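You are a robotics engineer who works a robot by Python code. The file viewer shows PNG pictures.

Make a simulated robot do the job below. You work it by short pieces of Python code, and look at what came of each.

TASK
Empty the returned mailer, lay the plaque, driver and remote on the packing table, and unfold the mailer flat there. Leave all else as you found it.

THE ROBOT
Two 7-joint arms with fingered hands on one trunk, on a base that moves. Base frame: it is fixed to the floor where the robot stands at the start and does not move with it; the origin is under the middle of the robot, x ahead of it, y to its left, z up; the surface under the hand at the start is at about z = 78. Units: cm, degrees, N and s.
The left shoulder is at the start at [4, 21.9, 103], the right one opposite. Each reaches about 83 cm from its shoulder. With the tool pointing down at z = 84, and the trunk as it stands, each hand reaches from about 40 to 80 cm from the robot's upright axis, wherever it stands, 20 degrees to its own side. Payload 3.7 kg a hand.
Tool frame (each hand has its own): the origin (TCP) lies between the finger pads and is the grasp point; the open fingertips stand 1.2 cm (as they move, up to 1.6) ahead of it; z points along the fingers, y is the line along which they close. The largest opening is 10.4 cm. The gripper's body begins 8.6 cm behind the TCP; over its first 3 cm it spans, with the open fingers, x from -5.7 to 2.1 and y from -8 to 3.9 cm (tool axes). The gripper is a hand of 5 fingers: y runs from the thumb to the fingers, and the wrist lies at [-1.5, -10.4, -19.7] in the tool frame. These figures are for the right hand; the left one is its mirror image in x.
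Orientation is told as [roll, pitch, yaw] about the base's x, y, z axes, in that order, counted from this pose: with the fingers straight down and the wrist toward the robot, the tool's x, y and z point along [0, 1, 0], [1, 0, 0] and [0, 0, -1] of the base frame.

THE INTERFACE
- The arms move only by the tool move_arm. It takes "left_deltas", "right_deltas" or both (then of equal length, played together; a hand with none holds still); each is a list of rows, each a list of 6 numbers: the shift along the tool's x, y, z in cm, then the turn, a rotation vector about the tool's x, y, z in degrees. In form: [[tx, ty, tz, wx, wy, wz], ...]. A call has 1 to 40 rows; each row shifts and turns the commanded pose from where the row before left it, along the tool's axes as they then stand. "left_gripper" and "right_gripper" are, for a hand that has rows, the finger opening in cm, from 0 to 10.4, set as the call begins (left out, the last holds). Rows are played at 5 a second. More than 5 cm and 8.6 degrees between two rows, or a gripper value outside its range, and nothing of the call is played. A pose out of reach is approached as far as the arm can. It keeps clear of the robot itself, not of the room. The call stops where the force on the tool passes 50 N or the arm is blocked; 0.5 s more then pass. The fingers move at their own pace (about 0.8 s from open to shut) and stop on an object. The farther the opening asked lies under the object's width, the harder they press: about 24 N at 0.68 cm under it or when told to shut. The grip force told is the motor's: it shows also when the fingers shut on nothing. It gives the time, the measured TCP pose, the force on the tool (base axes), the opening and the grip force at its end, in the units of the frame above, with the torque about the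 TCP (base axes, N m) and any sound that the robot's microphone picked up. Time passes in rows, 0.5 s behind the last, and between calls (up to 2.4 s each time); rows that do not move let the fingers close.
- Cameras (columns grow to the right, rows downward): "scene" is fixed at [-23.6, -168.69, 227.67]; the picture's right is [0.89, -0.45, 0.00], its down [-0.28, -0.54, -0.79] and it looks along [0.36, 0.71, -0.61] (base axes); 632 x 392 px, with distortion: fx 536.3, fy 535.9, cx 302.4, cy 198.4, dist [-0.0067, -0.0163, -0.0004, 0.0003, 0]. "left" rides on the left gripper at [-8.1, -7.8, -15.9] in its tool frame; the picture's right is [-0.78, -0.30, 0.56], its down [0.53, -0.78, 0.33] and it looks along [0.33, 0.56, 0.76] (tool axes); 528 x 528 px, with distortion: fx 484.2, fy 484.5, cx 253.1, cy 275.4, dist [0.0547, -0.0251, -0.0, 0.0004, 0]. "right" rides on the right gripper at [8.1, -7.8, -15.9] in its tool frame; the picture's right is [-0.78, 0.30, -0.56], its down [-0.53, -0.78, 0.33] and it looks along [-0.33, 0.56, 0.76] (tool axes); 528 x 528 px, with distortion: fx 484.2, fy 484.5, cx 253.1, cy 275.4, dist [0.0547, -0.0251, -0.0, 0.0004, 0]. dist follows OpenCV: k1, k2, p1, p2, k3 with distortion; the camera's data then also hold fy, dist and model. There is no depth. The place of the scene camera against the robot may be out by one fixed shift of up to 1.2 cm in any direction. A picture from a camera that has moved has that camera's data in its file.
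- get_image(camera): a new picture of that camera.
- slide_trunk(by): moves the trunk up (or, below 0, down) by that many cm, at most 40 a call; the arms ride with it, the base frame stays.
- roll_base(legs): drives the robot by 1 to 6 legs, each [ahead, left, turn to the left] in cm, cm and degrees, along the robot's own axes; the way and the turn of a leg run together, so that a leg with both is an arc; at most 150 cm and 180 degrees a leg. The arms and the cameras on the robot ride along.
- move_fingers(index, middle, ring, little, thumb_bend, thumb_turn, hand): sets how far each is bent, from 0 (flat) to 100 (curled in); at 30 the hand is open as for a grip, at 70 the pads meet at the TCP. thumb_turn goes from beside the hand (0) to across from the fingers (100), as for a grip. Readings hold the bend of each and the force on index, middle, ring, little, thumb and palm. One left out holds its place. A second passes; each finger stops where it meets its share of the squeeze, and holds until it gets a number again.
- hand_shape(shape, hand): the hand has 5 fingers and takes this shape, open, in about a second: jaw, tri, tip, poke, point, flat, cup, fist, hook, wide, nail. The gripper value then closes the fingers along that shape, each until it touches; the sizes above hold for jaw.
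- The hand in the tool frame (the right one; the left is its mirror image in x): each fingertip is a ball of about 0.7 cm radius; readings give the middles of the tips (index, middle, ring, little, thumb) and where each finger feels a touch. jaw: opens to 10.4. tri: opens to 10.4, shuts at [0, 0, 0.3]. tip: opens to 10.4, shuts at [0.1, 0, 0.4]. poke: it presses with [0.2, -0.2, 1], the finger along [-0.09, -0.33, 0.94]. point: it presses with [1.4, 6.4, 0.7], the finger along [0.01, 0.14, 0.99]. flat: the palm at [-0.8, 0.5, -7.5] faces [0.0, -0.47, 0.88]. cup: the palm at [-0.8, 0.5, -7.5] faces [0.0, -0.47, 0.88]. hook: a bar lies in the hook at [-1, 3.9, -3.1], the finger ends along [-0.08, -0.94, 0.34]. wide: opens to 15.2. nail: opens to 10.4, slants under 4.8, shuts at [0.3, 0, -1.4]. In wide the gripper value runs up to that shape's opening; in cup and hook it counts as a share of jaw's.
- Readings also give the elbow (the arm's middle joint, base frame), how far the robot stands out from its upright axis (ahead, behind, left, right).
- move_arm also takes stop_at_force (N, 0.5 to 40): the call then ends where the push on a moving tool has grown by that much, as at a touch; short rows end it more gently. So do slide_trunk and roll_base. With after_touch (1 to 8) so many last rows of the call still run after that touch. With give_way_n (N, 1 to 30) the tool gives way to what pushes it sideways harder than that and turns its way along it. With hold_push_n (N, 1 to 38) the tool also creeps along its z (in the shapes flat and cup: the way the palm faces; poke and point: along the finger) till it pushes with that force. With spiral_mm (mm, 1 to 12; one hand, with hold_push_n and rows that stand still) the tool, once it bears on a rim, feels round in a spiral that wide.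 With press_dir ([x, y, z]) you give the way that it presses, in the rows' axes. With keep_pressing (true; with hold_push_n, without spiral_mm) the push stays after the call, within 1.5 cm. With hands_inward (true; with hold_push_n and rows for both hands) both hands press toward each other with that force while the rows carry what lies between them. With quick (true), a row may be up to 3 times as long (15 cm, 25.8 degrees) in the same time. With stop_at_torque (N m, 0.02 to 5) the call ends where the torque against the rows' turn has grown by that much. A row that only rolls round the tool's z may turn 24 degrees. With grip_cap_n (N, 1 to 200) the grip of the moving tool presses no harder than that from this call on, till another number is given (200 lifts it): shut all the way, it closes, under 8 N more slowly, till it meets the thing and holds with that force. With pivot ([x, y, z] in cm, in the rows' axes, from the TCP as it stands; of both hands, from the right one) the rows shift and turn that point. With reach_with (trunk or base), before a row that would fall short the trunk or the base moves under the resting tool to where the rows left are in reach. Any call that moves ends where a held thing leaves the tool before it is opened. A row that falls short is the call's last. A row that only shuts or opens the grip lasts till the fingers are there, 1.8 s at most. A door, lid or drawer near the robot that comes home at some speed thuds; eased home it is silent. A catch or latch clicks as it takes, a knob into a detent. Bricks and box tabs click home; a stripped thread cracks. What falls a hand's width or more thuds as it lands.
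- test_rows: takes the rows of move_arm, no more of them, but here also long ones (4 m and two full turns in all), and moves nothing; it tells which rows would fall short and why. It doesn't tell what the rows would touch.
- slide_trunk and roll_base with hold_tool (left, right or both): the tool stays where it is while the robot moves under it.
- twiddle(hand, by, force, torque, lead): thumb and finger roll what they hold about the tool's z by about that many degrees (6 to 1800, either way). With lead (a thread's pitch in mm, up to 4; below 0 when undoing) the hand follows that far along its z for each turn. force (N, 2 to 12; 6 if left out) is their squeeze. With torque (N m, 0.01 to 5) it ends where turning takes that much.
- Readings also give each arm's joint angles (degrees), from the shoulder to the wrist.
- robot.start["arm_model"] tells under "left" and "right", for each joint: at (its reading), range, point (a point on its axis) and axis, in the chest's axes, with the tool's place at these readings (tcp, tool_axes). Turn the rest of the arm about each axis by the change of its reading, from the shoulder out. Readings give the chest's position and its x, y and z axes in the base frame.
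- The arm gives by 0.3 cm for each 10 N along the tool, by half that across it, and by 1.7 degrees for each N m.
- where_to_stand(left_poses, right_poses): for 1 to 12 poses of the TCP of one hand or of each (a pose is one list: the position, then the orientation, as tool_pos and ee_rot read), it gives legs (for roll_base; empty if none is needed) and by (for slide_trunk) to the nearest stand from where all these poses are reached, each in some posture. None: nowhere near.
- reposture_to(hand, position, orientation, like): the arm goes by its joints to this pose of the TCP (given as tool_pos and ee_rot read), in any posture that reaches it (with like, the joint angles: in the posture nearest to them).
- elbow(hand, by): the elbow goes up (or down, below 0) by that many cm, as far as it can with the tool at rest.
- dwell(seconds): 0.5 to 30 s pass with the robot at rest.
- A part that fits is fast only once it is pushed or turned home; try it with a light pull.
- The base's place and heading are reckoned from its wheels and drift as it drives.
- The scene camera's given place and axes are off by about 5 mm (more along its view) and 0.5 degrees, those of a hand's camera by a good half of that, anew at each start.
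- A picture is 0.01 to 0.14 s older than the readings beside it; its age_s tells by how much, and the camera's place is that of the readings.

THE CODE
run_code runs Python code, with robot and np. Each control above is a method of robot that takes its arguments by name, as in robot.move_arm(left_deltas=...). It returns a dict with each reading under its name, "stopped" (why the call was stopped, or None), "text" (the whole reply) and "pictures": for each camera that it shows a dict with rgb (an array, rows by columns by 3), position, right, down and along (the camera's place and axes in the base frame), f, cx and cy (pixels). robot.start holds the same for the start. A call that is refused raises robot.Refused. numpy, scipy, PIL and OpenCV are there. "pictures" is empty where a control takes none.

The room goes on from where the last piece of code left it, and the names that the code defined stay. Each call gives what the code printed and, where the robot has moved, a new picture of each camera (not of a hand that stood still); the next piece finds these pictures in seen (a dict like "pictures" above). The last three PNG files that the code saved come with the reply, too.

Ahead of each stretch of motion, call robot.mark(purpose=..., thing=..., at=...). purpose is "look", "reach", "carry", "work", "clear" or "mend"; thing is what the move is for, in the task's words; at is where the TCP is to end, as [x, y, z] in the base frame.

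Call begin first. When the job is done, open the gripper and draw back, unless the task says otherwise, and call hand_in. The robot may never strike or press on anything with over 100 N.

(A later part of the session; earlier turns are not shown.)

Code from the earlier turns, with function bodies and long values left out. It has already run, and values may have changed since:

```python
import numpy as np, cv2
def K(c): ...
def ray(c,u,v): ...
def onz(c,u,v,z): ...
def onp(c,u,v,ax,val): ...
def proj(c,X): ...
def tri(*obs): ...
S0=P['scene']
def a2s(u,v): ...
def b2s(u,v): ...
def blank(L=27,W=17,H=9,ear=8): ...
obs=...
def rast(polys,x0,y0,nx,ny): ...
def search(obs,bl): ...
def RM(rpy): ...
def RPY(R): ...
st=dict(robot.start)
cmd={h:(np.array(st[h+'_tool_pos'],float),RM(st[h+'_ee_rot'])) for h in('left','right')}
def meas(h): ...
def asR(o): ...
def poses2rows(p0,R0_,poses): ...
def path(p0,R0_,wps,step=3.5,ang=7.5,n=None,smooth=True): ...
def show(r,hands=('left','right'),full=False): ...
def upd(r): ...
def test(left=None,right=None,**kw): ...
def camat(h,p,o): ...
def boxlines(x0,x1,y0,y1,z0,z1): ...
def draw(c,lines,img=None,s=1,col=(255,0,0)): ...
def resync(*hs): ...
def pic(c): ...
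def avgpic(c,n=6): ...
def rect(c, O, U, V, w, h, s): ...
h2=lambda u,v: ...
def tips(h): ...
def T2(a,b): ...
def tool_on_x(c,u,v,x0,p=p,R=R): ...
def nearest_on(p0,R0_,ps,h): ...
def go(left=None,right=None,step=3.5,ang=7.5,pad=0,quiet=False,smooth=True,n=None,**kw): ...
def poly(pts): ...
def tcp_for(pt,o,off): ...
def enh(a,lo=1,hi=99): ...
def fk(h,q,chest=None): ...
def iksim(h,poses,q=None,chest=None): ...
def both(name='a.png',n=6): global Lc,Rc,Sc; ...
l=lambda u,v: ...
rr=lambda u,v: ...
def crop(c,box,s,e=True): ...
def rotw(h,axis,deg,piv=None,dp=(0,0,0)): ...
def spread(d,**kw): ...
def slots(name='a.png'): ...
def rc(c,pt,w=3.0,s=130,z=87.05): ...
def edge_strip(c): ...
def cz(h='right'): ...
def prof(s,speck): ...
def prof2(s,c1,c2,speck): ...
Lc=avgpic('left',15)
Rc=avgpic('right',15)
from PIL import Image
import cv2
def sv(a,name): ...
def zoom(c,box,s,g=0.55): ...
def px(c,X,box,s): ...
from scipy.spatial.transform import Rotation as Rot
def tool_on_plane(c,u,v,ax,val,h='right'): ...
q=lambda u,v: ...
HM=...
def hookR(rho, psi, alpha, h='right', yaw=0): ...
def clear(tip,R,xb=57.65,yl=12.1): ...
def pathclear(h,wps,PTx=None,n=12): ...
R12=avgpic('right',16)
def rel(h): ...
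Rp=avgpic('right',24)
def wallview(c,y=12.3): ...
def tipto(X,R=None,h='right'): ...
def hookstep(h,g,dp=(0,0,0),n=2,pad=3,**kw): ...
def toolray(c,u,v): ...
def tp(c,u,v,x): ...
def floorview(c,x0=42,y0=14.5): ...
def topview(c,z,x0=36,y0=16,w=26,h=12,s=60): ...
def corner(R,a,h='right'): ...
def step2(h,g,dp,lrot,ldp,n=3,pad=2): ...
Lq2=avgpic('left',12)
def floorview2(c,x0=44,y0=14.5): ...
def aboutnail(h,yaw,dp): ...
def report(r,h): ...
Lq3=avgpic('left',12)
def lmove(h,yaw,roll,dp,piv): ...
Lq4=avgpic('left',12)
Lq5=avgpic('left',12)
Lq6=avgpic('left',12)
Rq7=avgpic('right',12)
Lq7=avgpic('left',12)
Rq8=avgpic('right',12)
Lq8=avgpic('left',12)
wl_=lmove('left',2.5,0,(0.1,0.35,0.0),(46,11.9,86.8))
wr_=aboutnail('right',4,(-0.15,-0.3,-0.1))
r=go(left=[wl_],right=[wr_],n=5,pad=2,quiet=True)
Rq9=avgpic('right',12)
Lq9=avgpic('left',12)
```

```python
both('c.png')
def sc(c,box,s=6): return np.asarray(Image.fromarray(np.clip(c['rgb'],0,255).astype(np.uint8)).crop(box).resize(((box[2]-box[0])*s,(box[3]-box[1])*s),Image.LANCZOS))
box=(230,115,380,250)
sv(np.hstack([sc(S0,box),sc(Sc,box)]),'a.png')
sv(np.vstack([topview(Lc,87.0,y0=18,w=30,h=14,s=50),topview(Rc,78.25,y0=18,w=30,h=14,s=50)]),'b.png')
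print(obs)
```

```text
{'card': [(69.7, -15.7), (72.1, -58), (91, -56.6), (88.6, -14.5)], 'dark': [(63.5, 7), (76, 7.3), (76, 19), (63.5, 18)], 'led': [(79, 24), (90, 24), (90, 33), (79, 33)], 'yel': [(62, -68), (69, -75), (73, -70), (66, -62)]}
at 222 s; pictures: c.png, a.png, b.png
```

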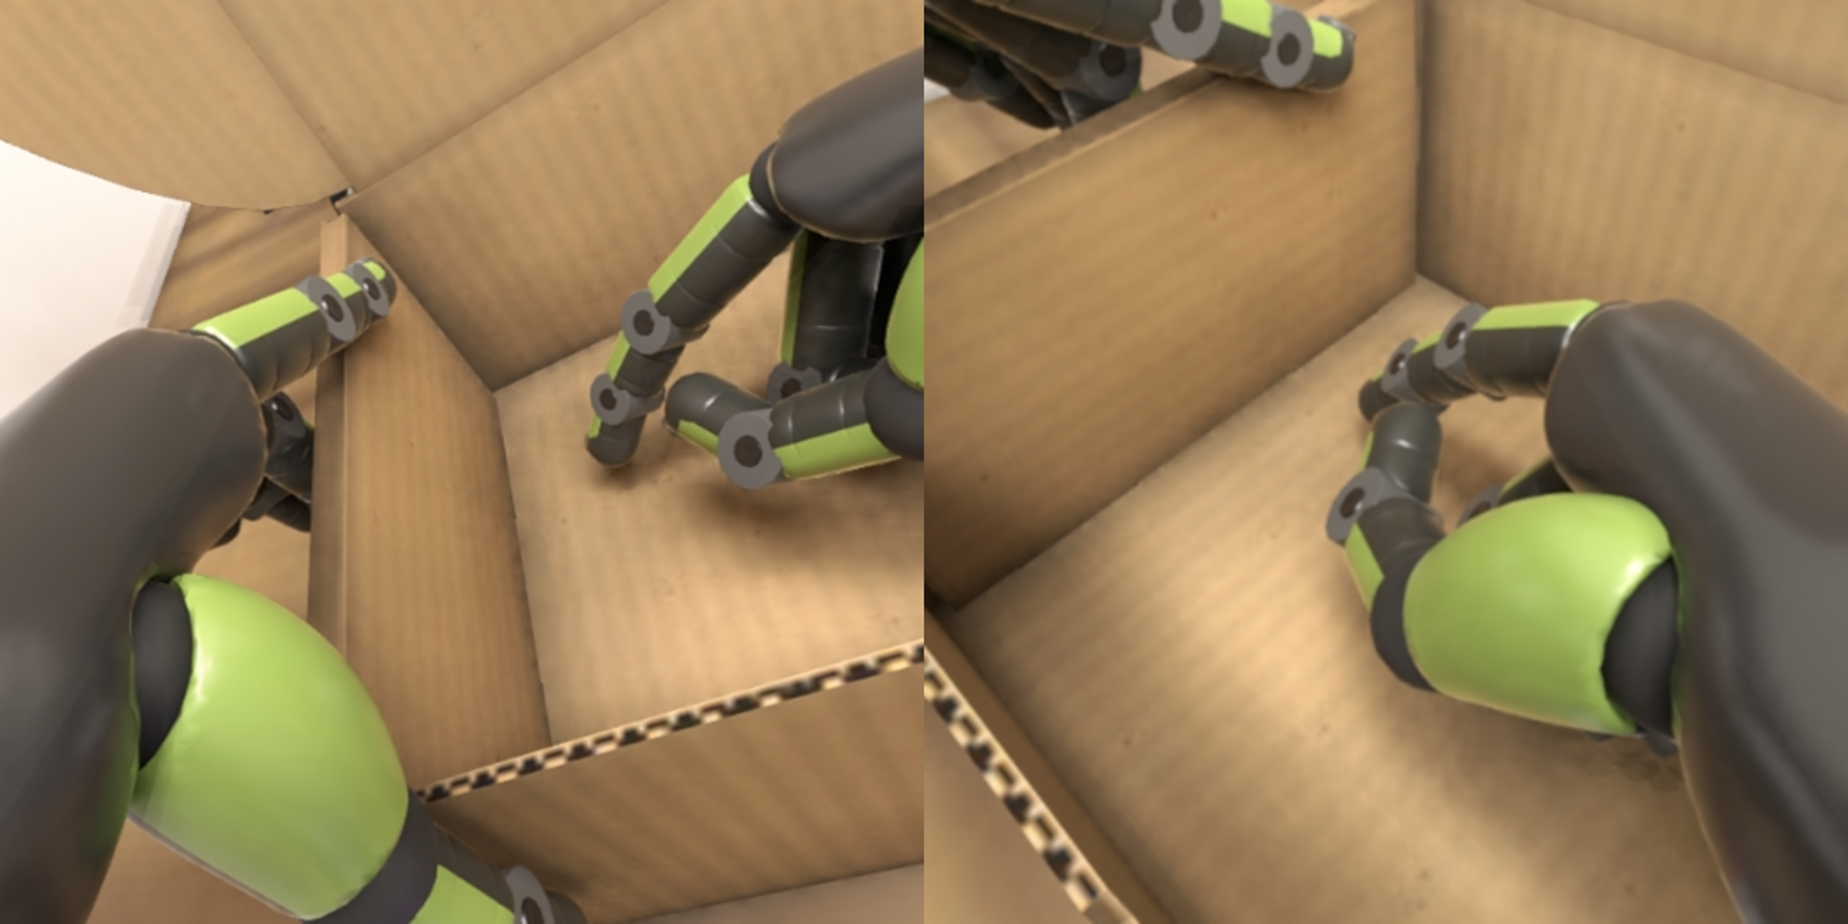

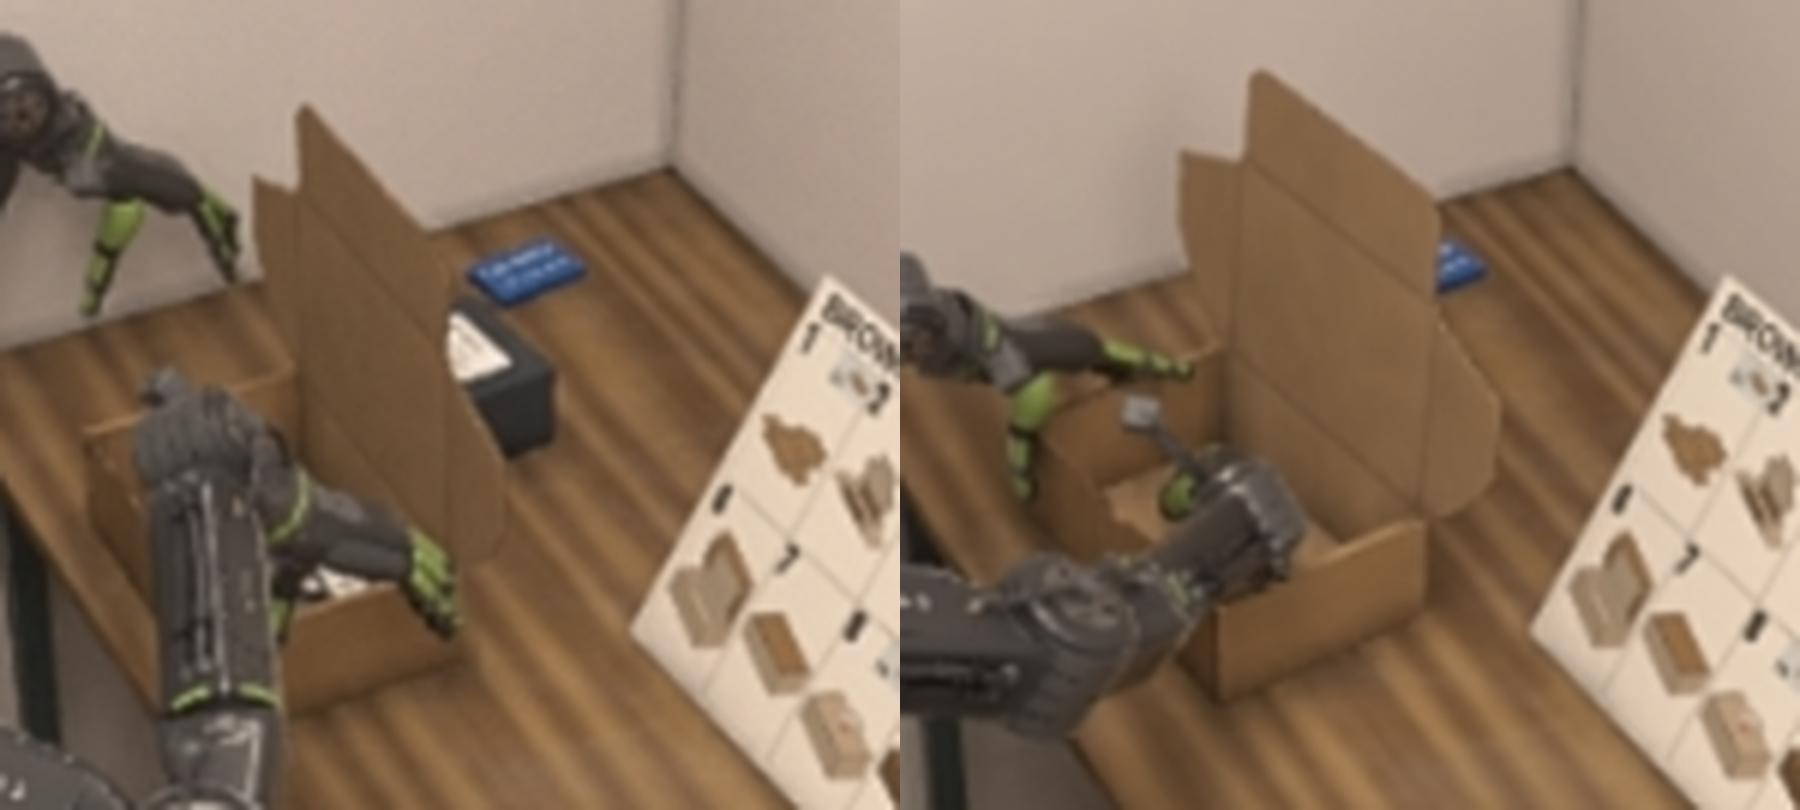

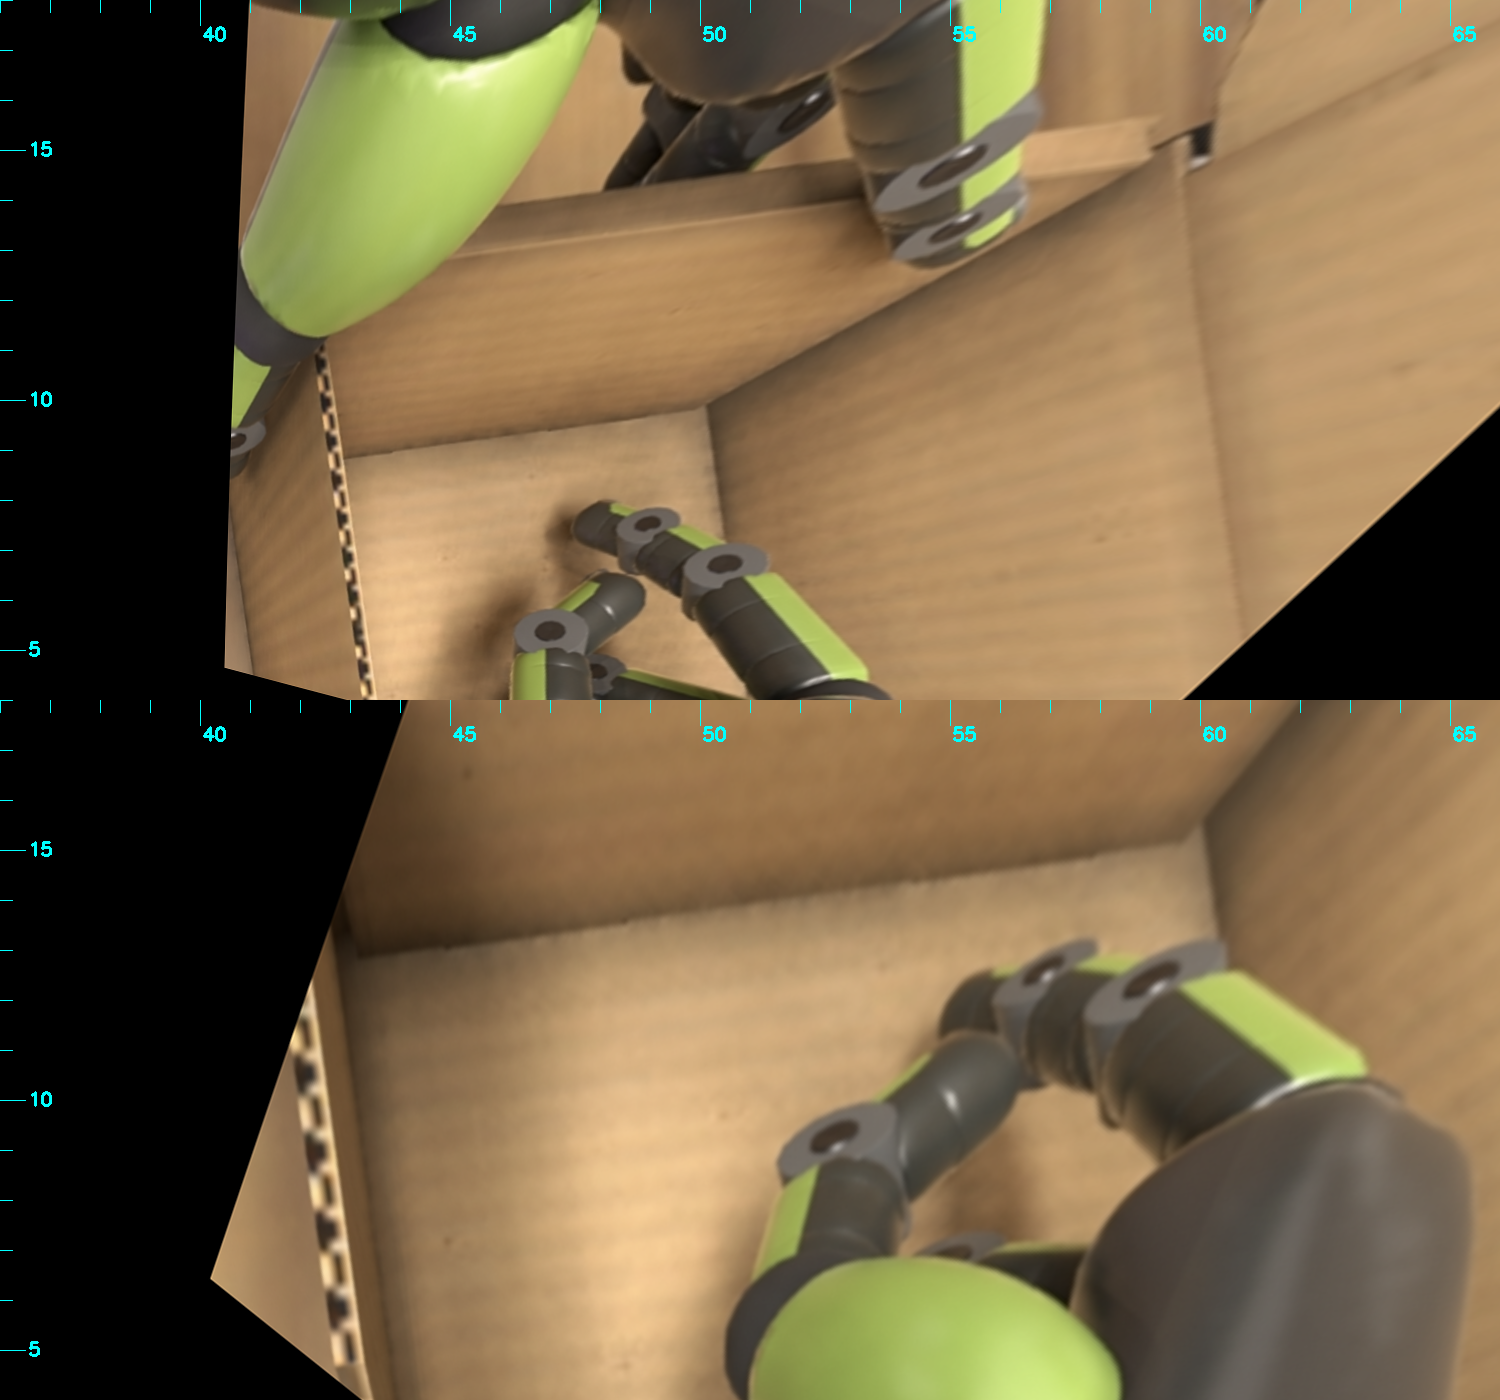

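```python
from scipy import ndimage as ndi
def prof(c,P0,P1,n,half=14,m=60):
    # mean profile across the image line P0->P1
    P0=np.array(P0,float);P1=np.array(P1,float);t=(P1-P0)/np.linalg.norm(P1-P0);nn=np.array([-t[1],t[0]])
    s=np.linspace(-half,half,n);g=np.asarray(c['rgb'],float)
    pts=P0[None,None]+np.linspace(0,1,m)[:,None,None]*(P1-P0)[None,None]+s[None,:,None]*nn[None,None]
    return s,np.stack([ndi.map_coordinates(g[...,k],[pts[...,1],pts[...,0]],order=3).mean(0) for k in range(3)],1)
def plot(series,size=(900,300)):
    W,H=size;im=np.full((H,W,3),255,np.uint8)
    lo=min(y.min() for x,y,c in series);hi=max(y.max() for x,y,c in series);x0=series[0][0].min();x1=series[0][0].max()
    for k in range(int(np.ceil(x0)),int(x1)+1):
        u=int((k-x0)/(x1-x0)*(W-1));cv2.line(im,(u,0),(u,H),(200,200,200) if k%5 else (120,120,120),1)
    for x,y,c in series:
        pts=np.stack([(x-x0)/(x1-x0)*(W-1),(H-5)-(y-lo)/(hi-lo)*(H-10)],1).astype(np.int32);cv2.polylines(im,[pts],False,c,2)
    return im
rows=[]
for P0,P1 in[((5,249),(70,217)),((85,384),(145,337)),((223,170),(222,200)),((222,235),(221,268)),((250,151),(290,171))]:
    s,a=prof(R12,P0,P1,281);s,b=prof(Rp,P0,P1,281)
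    rows.append(plot([(s,a.mean(1),(0,0,255)),(s,b.mean(1),(255,0,0))],(1400,230)))
sv(np.vstack(rows),'a.png')
print(R12['position'].round(2),Rp['position'].round(2))
def shift(A,B,u,v,r=7):
    a=np.asarray(A['rgb'],np.float32).mean(2);b=np.asarray(B['rgb'],np.float32).mean(2)
    a=a-cv2.GaussianBlur(a,(0,0),3);b=b-cv2.GaussianBlur(b,(0,0),3)
    a=cv2.GaussianBlur(a,(0,0),.7);b=cv2.GaussianBlur(b,(0,0),.7)
    yy,xx=np.mgrid[-r:r+1,-r:r+1];ta=a[v-r:v+r+1,u-r:u+r+1];best=None
    for dx in np.arange(-4,4.01,.1):
        for dy in np.arange(-4,4.01,.1):
            tb=ndi.map_coordinates(b,[v+yy+dy,u+xx+dx],order=1);c=(ta*tb).sum()/np.sqrt((ta**2).sum()*(tb**2).sum())
            if best is None or c>best[0]: best=(c,dx,dy)
    return np.round(best,2)
for nm,(u,v) in dict(panel1=(121,255),panel2=(168,211),panel3=(115,288),floor1=(144,421),floor2=(198,442),floor3=(210,385),floor4=(163,348)).items():
    print(nm,shift(R12,Rp,u,v))
for nm,X in dict(top=(46,12.3,87),mid=(50.5,12.3,83.5),foot=(50.5,12.5,78.3)).items():
    X=np.array(X,float);u=np.array(proj(R12,X)).ravel()
    print(nm,u.round(1),[ (np.array(proj(R12,X+0.1*e)).ravel()-u).round(2) for e in np.eye(3)])
```

```text
[41.27 -3.83 99.01] [41.01 -3.81 99.06]
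panel1 [ 0.99  2.3  -0.2 ]
panel2 [0.96 1.7  0.7 ]
panel3 [ 0.96  1.9  -0.8 ]
floor1 [ 0.96  2.3  -2.4 ]
floor2 [ 0.99  1.7  -2.6 ]
floor3 [ 0.98  1.3  -1.5 ]
floor4 [ 0.94  1.5  -1.  ]
top [ -6.8 257.3] [array([ 2.61, -1.27]), array([-1.42, -1.16]), array([-0.89, -2.08])]
mid [108.8 269.1] [array([ 1.72, -1.02]), array([-1.32, -0.93]), array([-0.35, -1.58])]
foot [122.1 338.6] [array([ 1.47, -1.04]), array([-1.16, -0.92]), array([-0.27, -1.2 ])]
at 222 s; pictures: a.png
```

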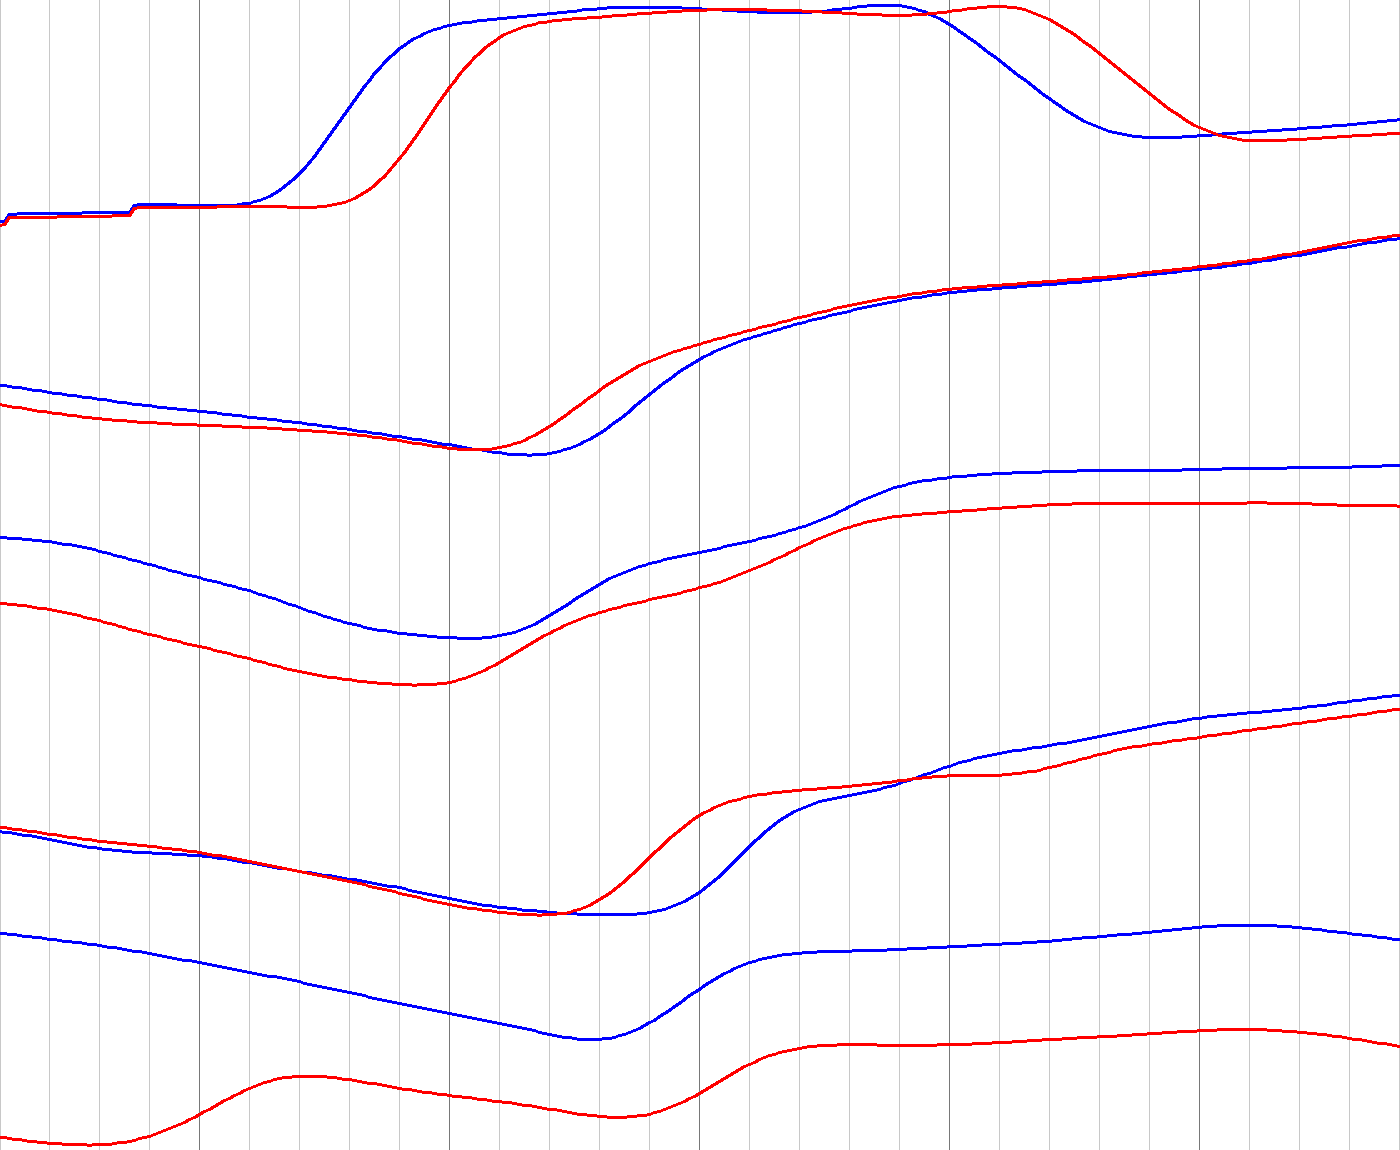

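```python
def speck(c,u,v,r=5):
    g=np.asarray(c['rgb'],np.float32).mean(2);g=cv2.GaussianBlur(g,(0,0),.9)-cv2.GaussianBlur(g,(0,0),3)
    u=int(round(u));v=int(round(v));w=cv2.resize(g[v-r:v+r+1,u-r:u+r+1],None,fx=10,fy=10,interpolation=cv2.INTER_CUBIC)
    j,i=np.unravel_index(np.argmin(w),w.shape);return np.array([u-r+(i+.5)/10-.5,v-r+(j+.5)/10-.5])
def footline(c,rows,u0f):
    g=cv2.GaussianBlur(np.asarray(c['rgb'],np.float32)[...,2],(0,0),.6);P_=[]
    for v in rows:
        u0=int(u0f(v));s=np.linspace(u0-6,u0+6,121);y=ndi.map_coordinates(g,[np.full_like(s,v),s],order=3)
        P_.append((s[np.argmax(np.gradient(y))],v))
    P_=np.array(P_);return np.polyfit(P_[:,1],P_[:,0],1)
data=[('2 6.7N',Lq2,120,(667,703),(925,823),(553,703),(640,1000)),('3 5N',Lq3,120,(675,678),(935,798),(563,678),(650,1000)),('4 7.8N',Lq4,120,(660,683),(918,817),(552,683),(628,1000)),
('5 10N',Lq5,120,(688,665),(947,795),(585,665),(668,1000)),('6 11.5N',Lq6,120,(715,681),None,(603,681),(677,1000)),('7 9N',Lq7,120,(740,690),None,(628,690),(683,1000)),('8 11.5N',Lq8,90,(762,832),None,(652,832),(682,1060)),('9 0N',Lq9,90,(648,830),(890,992),(540,830),(574,1060))]
for nm,c,y0,A,B,l0,l1 in data:
    f=lambda q:np.array([160+q[0]/4-.5,y0+q[1]/4-.5])
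    a=speck(c,*f(A));l0=f(l0);l1=f(l1)
    k=footline(c,range(int(a[1])+8,int(a[1])+50),lambda v:l0[0]+(v-l0[1])*(l1[0]-l0[0])/(l1[1]-l0[1]))
    out=[]
    for roll in(0,7):
        n=np.array([0,np.sin(np.radians(roll)),np.cos(np.radians(roll))]);P0=np.array([54,12,78.25])
        def on(u,v):
            o,d=ray(c,u,v);return o+d*((P0-o)@n)/(d@n)
        Pa=on(*a);Q0=on(np.polyval(k,a[1]),a[1]);Q1=on(np.polyval(k,a[1]+50),a[1]+50);t=(Q1-Q0)/np.linalg.norm(Q1-Q0)
        dA=np.linalg.norm(np.cross(Pa-Q0,t));o_=[round(dA,3)]
        if B: 
            Pb=on(*speck(c,*f(B)));dB=np.linalg.norm(np.cross(Pb-Q0,t));o_+=[round(dB,3),round(dA/(dB-dA),4)]
        out.append(o_)
    print(nm,np.round(out,3).tolist())
```

```text
2 6.7N [[1.553, 4.032, 0.627], [1.637, 4.172, 0.646]]
3 5N [[1.539, 4.019, 0.621], [1.621, 4.156, 0.639]]
4 7.8N [[1.508, 3.995, 0.606], [1.579, 4.11, 0.624]]
5 10N [[1.48, 3.952, 0.598], [1.532, 4.02, 0.616]]
6 11.5N [[1.469], [1.52]]
7 9N [[1.495], [1.549]]
8 11.5N [[1.496], [1.551]]
9 0N [[1.549, 4.023, 0.626], [1.644, 4.191, 0.646]]
at 222 s; pictures: none, as the robot has not moved
```

```python
resync('left','right');print(cmd['left'][0],cmd['right'][0])
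Rpin=Rot.from_euler('x',10,degrees=True).as_matrix()@RM([0,0,92])
PT=np.array([1.35,6.3,-0.05])
wr=[tipto([52,9.0,82.5],Rot.from_matrix(np.array([cmd['right'][1],Rpin])).mean().as_matrix()),tipto([48.8,9.6,80.6],Rpin)]
pL,RL0=cmd['left']
wl0=[(pL+[-0.8,-0.3,1.5],RL0,1.2),(pL+[-0.8,-0.3,7.5],RL0,2.5)]
wl1=[([50.8,14.2,91.0],[0,0,-82]),([50.8,13.87,85.9],[0,0,-82],2.0)]
def pathclear2(h,wps,n=14,yaw=8,c0=(51.5,0.5)):
    Q=Rot.from_euler('z',-yaw,degrees=True).as_matrix();worst={}
    for p_,R_ in path(*cmd[h],wps,n=n):
        for k,(c,r_) in HM.items():
            c=np.array(c,float)*([-1,1,1] if h=='left' else 1)
            X=Q@(p_+R_@c-[c0[0],c0[1],0])
            def wall(dist): return (abs(dist) if X[2]<87 else np.hypot(dist,X[2]-87))-r_
            for nm,v in dict(floor=X[2]-78.25-r_,back=8.5-X[0]-r_,left=wall(13-X[1]),front=wall(X[0]+8.6),right=wall(X[1]+13)).items():
                if nm not in worst or v<worst[nm][0]: worst[nm]=(round(float(v),1),k)
    print(worst)
pathclear2('right',wr,c0=(52.9,1.1))
test(left=wl0+wl1,right=wr)
```

```text
[47.07 12.94 83.07] [50.06  5.51 78.85]
{'floor': (1.0, 'lP'), 'back': (2.7, 'lM'), 'left': (3.3, 'tip'), 'front': (2.9, 'tC'), 'right': (1.9, 'palmL2')}
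20 rows: every row is in reach
left fingertips at the last pose, as now bent (base frame): [[50.3, 4.7, 87.8], [52.7, 10.1, 85.3], [54.7, 8.6, 85.9], [56.1, 9.1, 87.8], [50.2, 19.8, 85.8]]
right fingertips at the last pose, as now bent (base frame): [[48.9, 9.5, 80.5], [51.4, 1.9, 85.0], [53.0, 1.5, 85.5], [54.2, 1.5, 85.9], [48.6, 6.1, 82.6]]
at 222 s; pictures: scene
```

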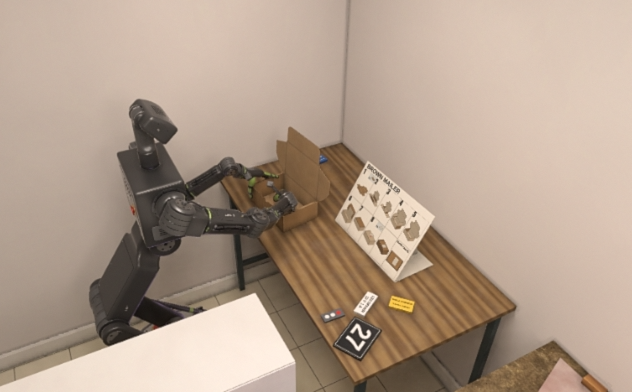

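```python
robot.mark(purpose='mend',thing="new grip on the mailer's left wall after the nail slipped",at=[50.8,13.9,85.9])
r=go(left=wl0,right=wr[:1],smooth=False,quiet=True);print(r['stopped'],r['left_force'],r['right_force'],r['left_tool_pos'])
r=go(left=[([50.8,14.2,90.5],[0,0,-82])],right=wr[1:],left_gripper=5.0)
both('c.png');sv(np.vstack([topview(Lc,87.0,y0=18,w=30,h=14,s=50),topview(Rc,87,y0=18,w=30,h=14,s=50)]),'b.png')
```

```text
stopped in row 3 (left hand): the held thing left the tool; the commanded pose is now the measured one [0.8, 0.6, -0.3] [0.7, 0.0, 0.0] [46.71, 12.86, 84.29]
t 226.7 stopped None
left pos [50.8, 14.8, 89.66] rot [-0.5, 1.2, -80.6] F [-3.2, 4.9, -14.4] T [0.29, 0.08, 0.49] open 5.28 grip 0.1 ff [37.8, 36.9, 0.0, 0.0, 0.1, 0.1]
   q [49.4, 31.3, -22.6, 67.8, 74.0, -96.3, -66.1] elbow [22.08, 27.04, 102.37]
right pos [51.09, 3.68, 80.36] rot [0.2, -12.7, 91.2] F [4.7, -5.6, 17.1] T [1.24, 0.36, -0.3] open 0.0 grip 0.0 ff [17.6, 0.1, 0.1, 0.0, 0.0, 0.1]
   q [65.5, -12.5, -73.1, 18.8, 113.3, -56.9, -82.7] elbow [28.16, -24.46, 106.34]
    left_touch: [[-0.81, 4.25, 0.46], [0.88, 4.11, -0.7], -, -, -] | right_touch: [[1.52, 6.99, 0.25], -, -, -, -] | left joints allow a turn about the tool's z of: [60.0, -140.0] | right joints allow a turn about the tool's z of: [20.0, 0.0]
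at 227 s; pictures: scene, right, left, c.png, b.png
```

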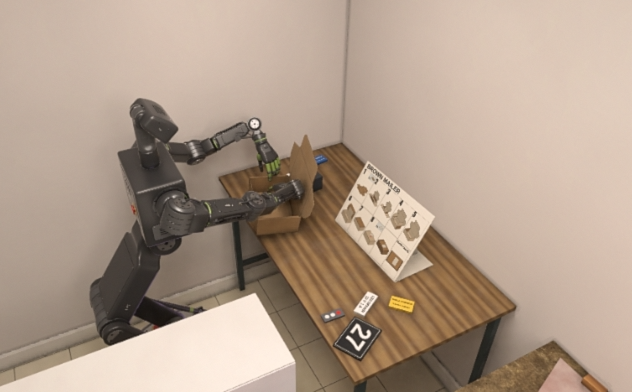

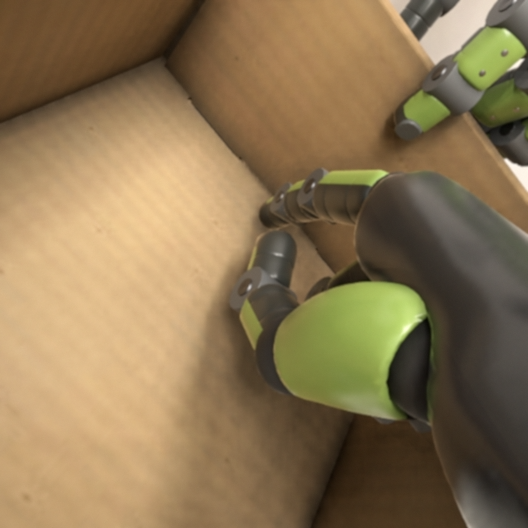

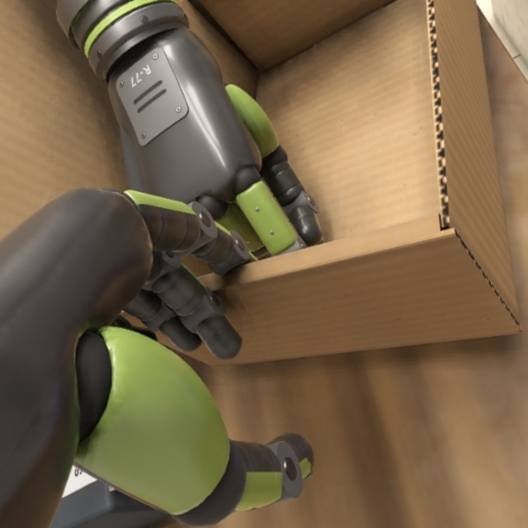

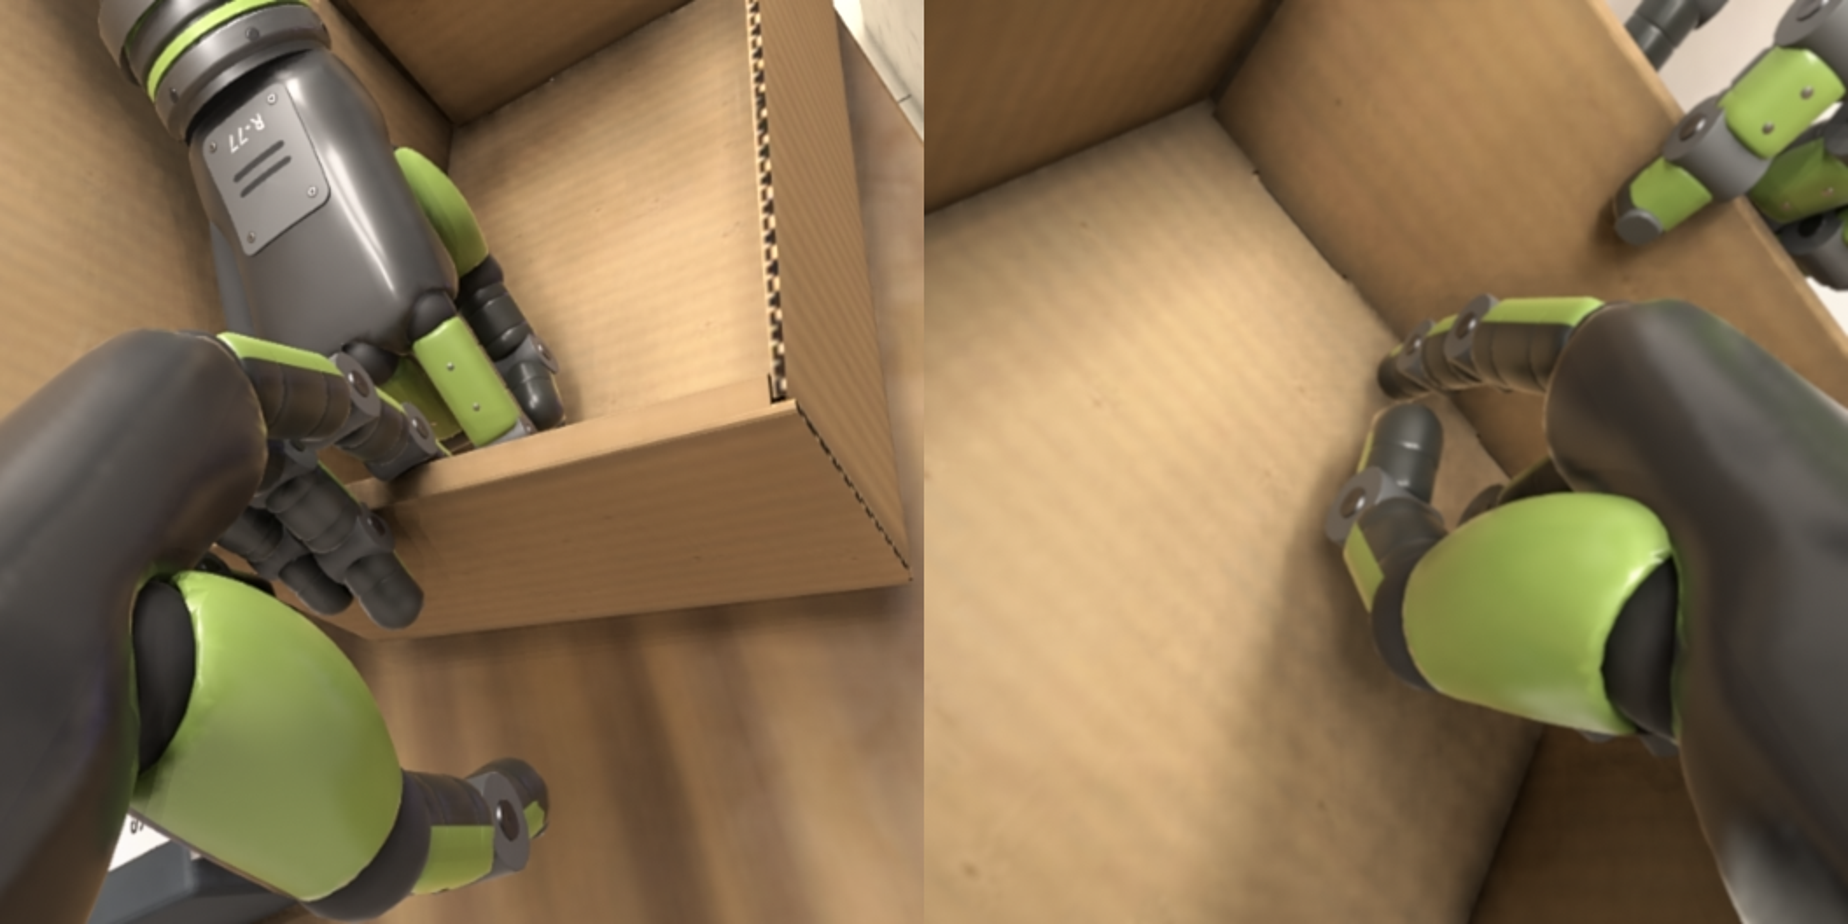

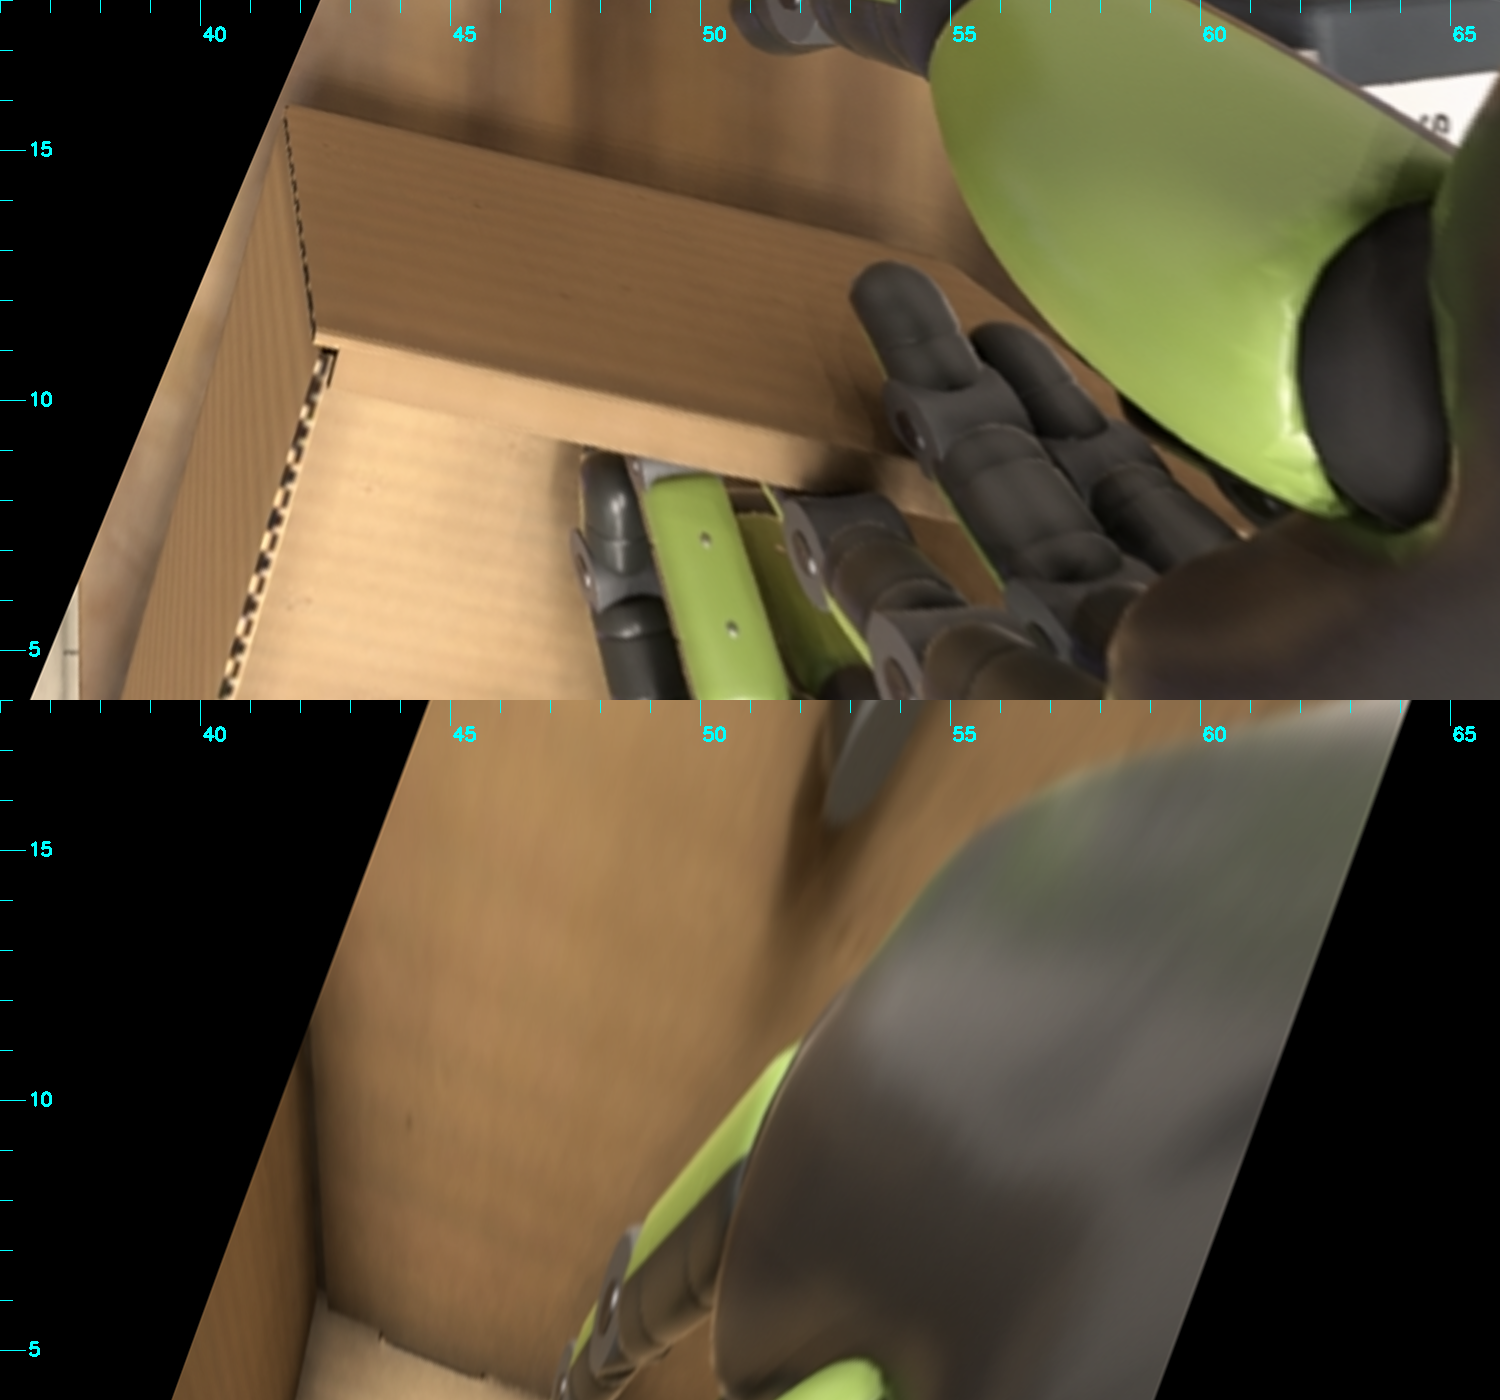

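```python
rel('left');rel('right');print(tips('left').round(2),st['left_bend'],tips('right').round(2))
print(onz(Lc,*l(908,583),77.95).round(1),tri((Lc,*l(770,378)),(Sc,248,178)) if False else '')
box=(230,115,380,250)
sv(sc(Sc,box,8),'a.png')
# wall corners by two views
print('front foot corner (right cam, z=80)',[onz(Rc,*rr(1215,112),z).round(1) for z in(78.3,80,81)])
print('outer bottom front (left cam)',[onz(Lc,*l(908,583),z).round(1) for z in(78,80,81)])
print('outer bottom back (left cam)',[onz(Lc,*l(372,640),z).round(1) for z in(78,80,81)])
print('outer top front (left cam)',[onz(Lc,*l(795,402),z).round(1) for z in(87,89,90)])
```

```text
finger 0 F 37.8 at [50.69 10.48 89.12] rel tool [ 0.08 -0.34  0.18] rel base [ 0.02  0.35 -0.17] |r| 0.39
  finger 1 F 36.9 at [52.35 10.88 90.27] rel tool [-0.21  2.11 -0.9 ] rel base [ 0.15 -2.13  0.86] |r| 2.3
  finger 0 F 17.6 at [49.43 10.52 81.66] rel tool [0.19 0.16 0.49] rel base [-0.2   0.26 -0.44] |r| 0.55
[[50.67 10.13 89.29]
 [52.2  13.01 89.41]
 [54.06 11.98 89.51]
 [55.56 12.03 90.84]
 [50.23 18.04 89.39]] [40.0, 60.0, 51.0, 50.0, 51.0, 100.0] [[49.62 10.26 82.1 ]
 [52.03  1.74 85.83]
 [53.64  1.3  86.29]
 [54.91  1.28 86.64]
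 [49.24  6.08 83.69]]
[41.9 13.6 78. ] 
front foot corner (right cam, z=80) [array([41.6, 22.4, 78.3]), array([41.8, 19.2, 80. ]), array([41.9, 17.3, 81. ])]
outer bottom front (left cam) [array([41.9, 13.6, 78. ]), array([41.9, 14.1, 80. ]), array([41.9, 14.4, 81. ])]
outer bottom back (left cam) [array([61.2,  9. , 78. ]), array([59.8,  9.8, 80. ]), array([59.1, 10.2, 81. ])]
outer top front (left cam) [array([42.3, 11.2, 87. ]), array([42.2, 12.2, 89. ]), array([42.2, 12.7, 90. ])]
at 227 s; pictures: a.png
```

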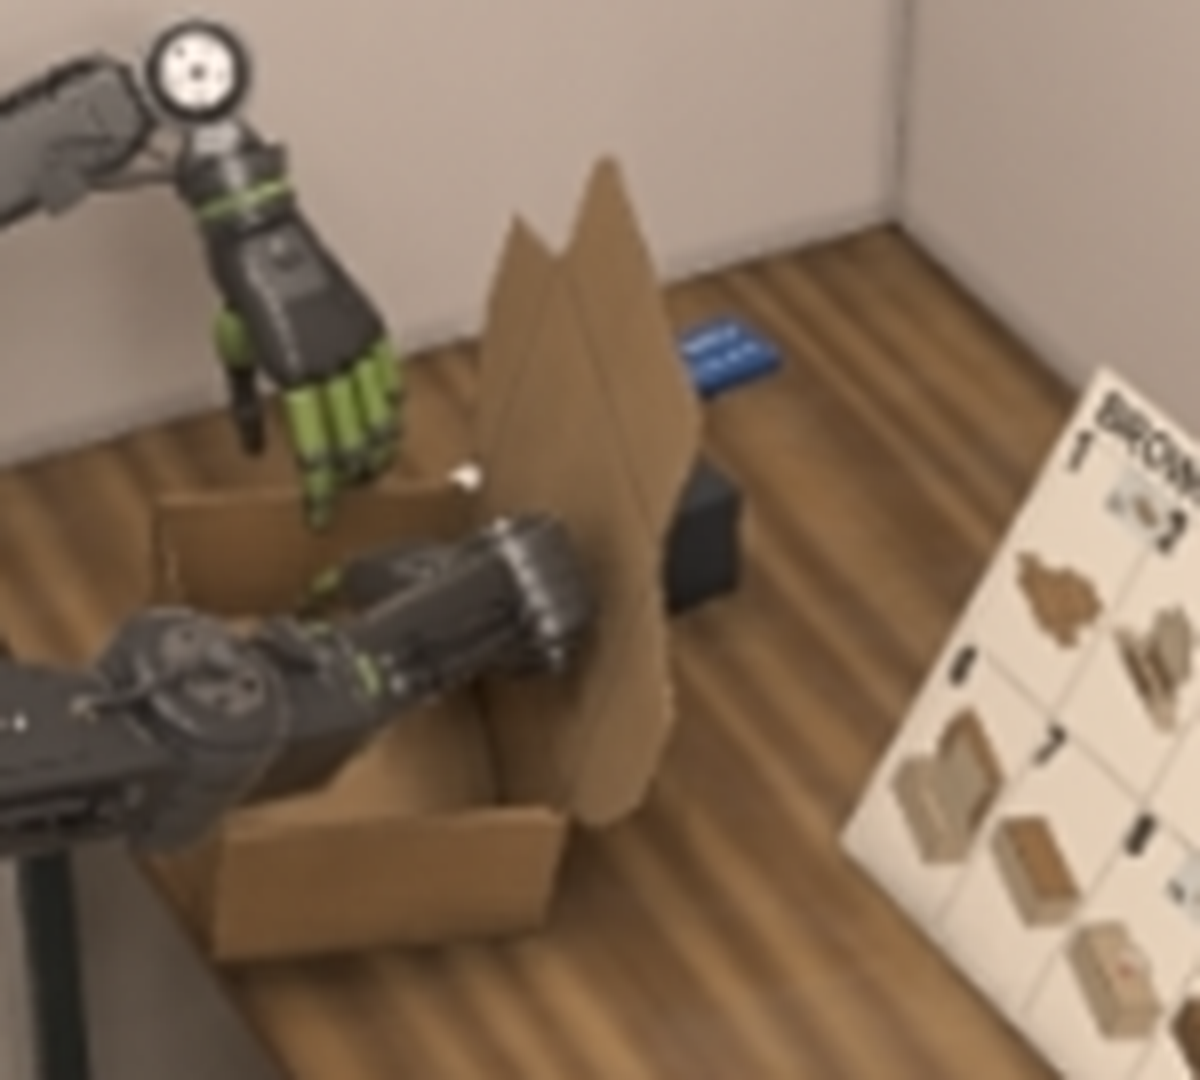

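```python
robot.mark(purpose='mend',thing="set the mailer back on the table",at=[50.8,14.8,86.2])
r=go(left=[(cmd['left'][0]+[0,0.3,-3.6],None)],right=[(cmd['right'][0]+[0,0.1,-3.8],None)],n=7,pad=2,quiet=True)
print(r['stopped'],r['left_force'],r['right_force'],r['left_tool_pos'],r['right_tool_pos']);rel('left');rel('right')
both('c.png')
```

```text
None [0.8, -0.5, 0.5] [-0.1, -1.9, 1.2] [51.02, 14.39, 89.01] [50.33, 3.48, 78.25]
  finger 0 F 2.2 at [48.73  9.76 78.91] rel tool [0.09 0.08 0.48] rel base [-0.1   0.16 -0.46] |r| 0.49
at 228 s; pictures: scene, right, left, c.png
```

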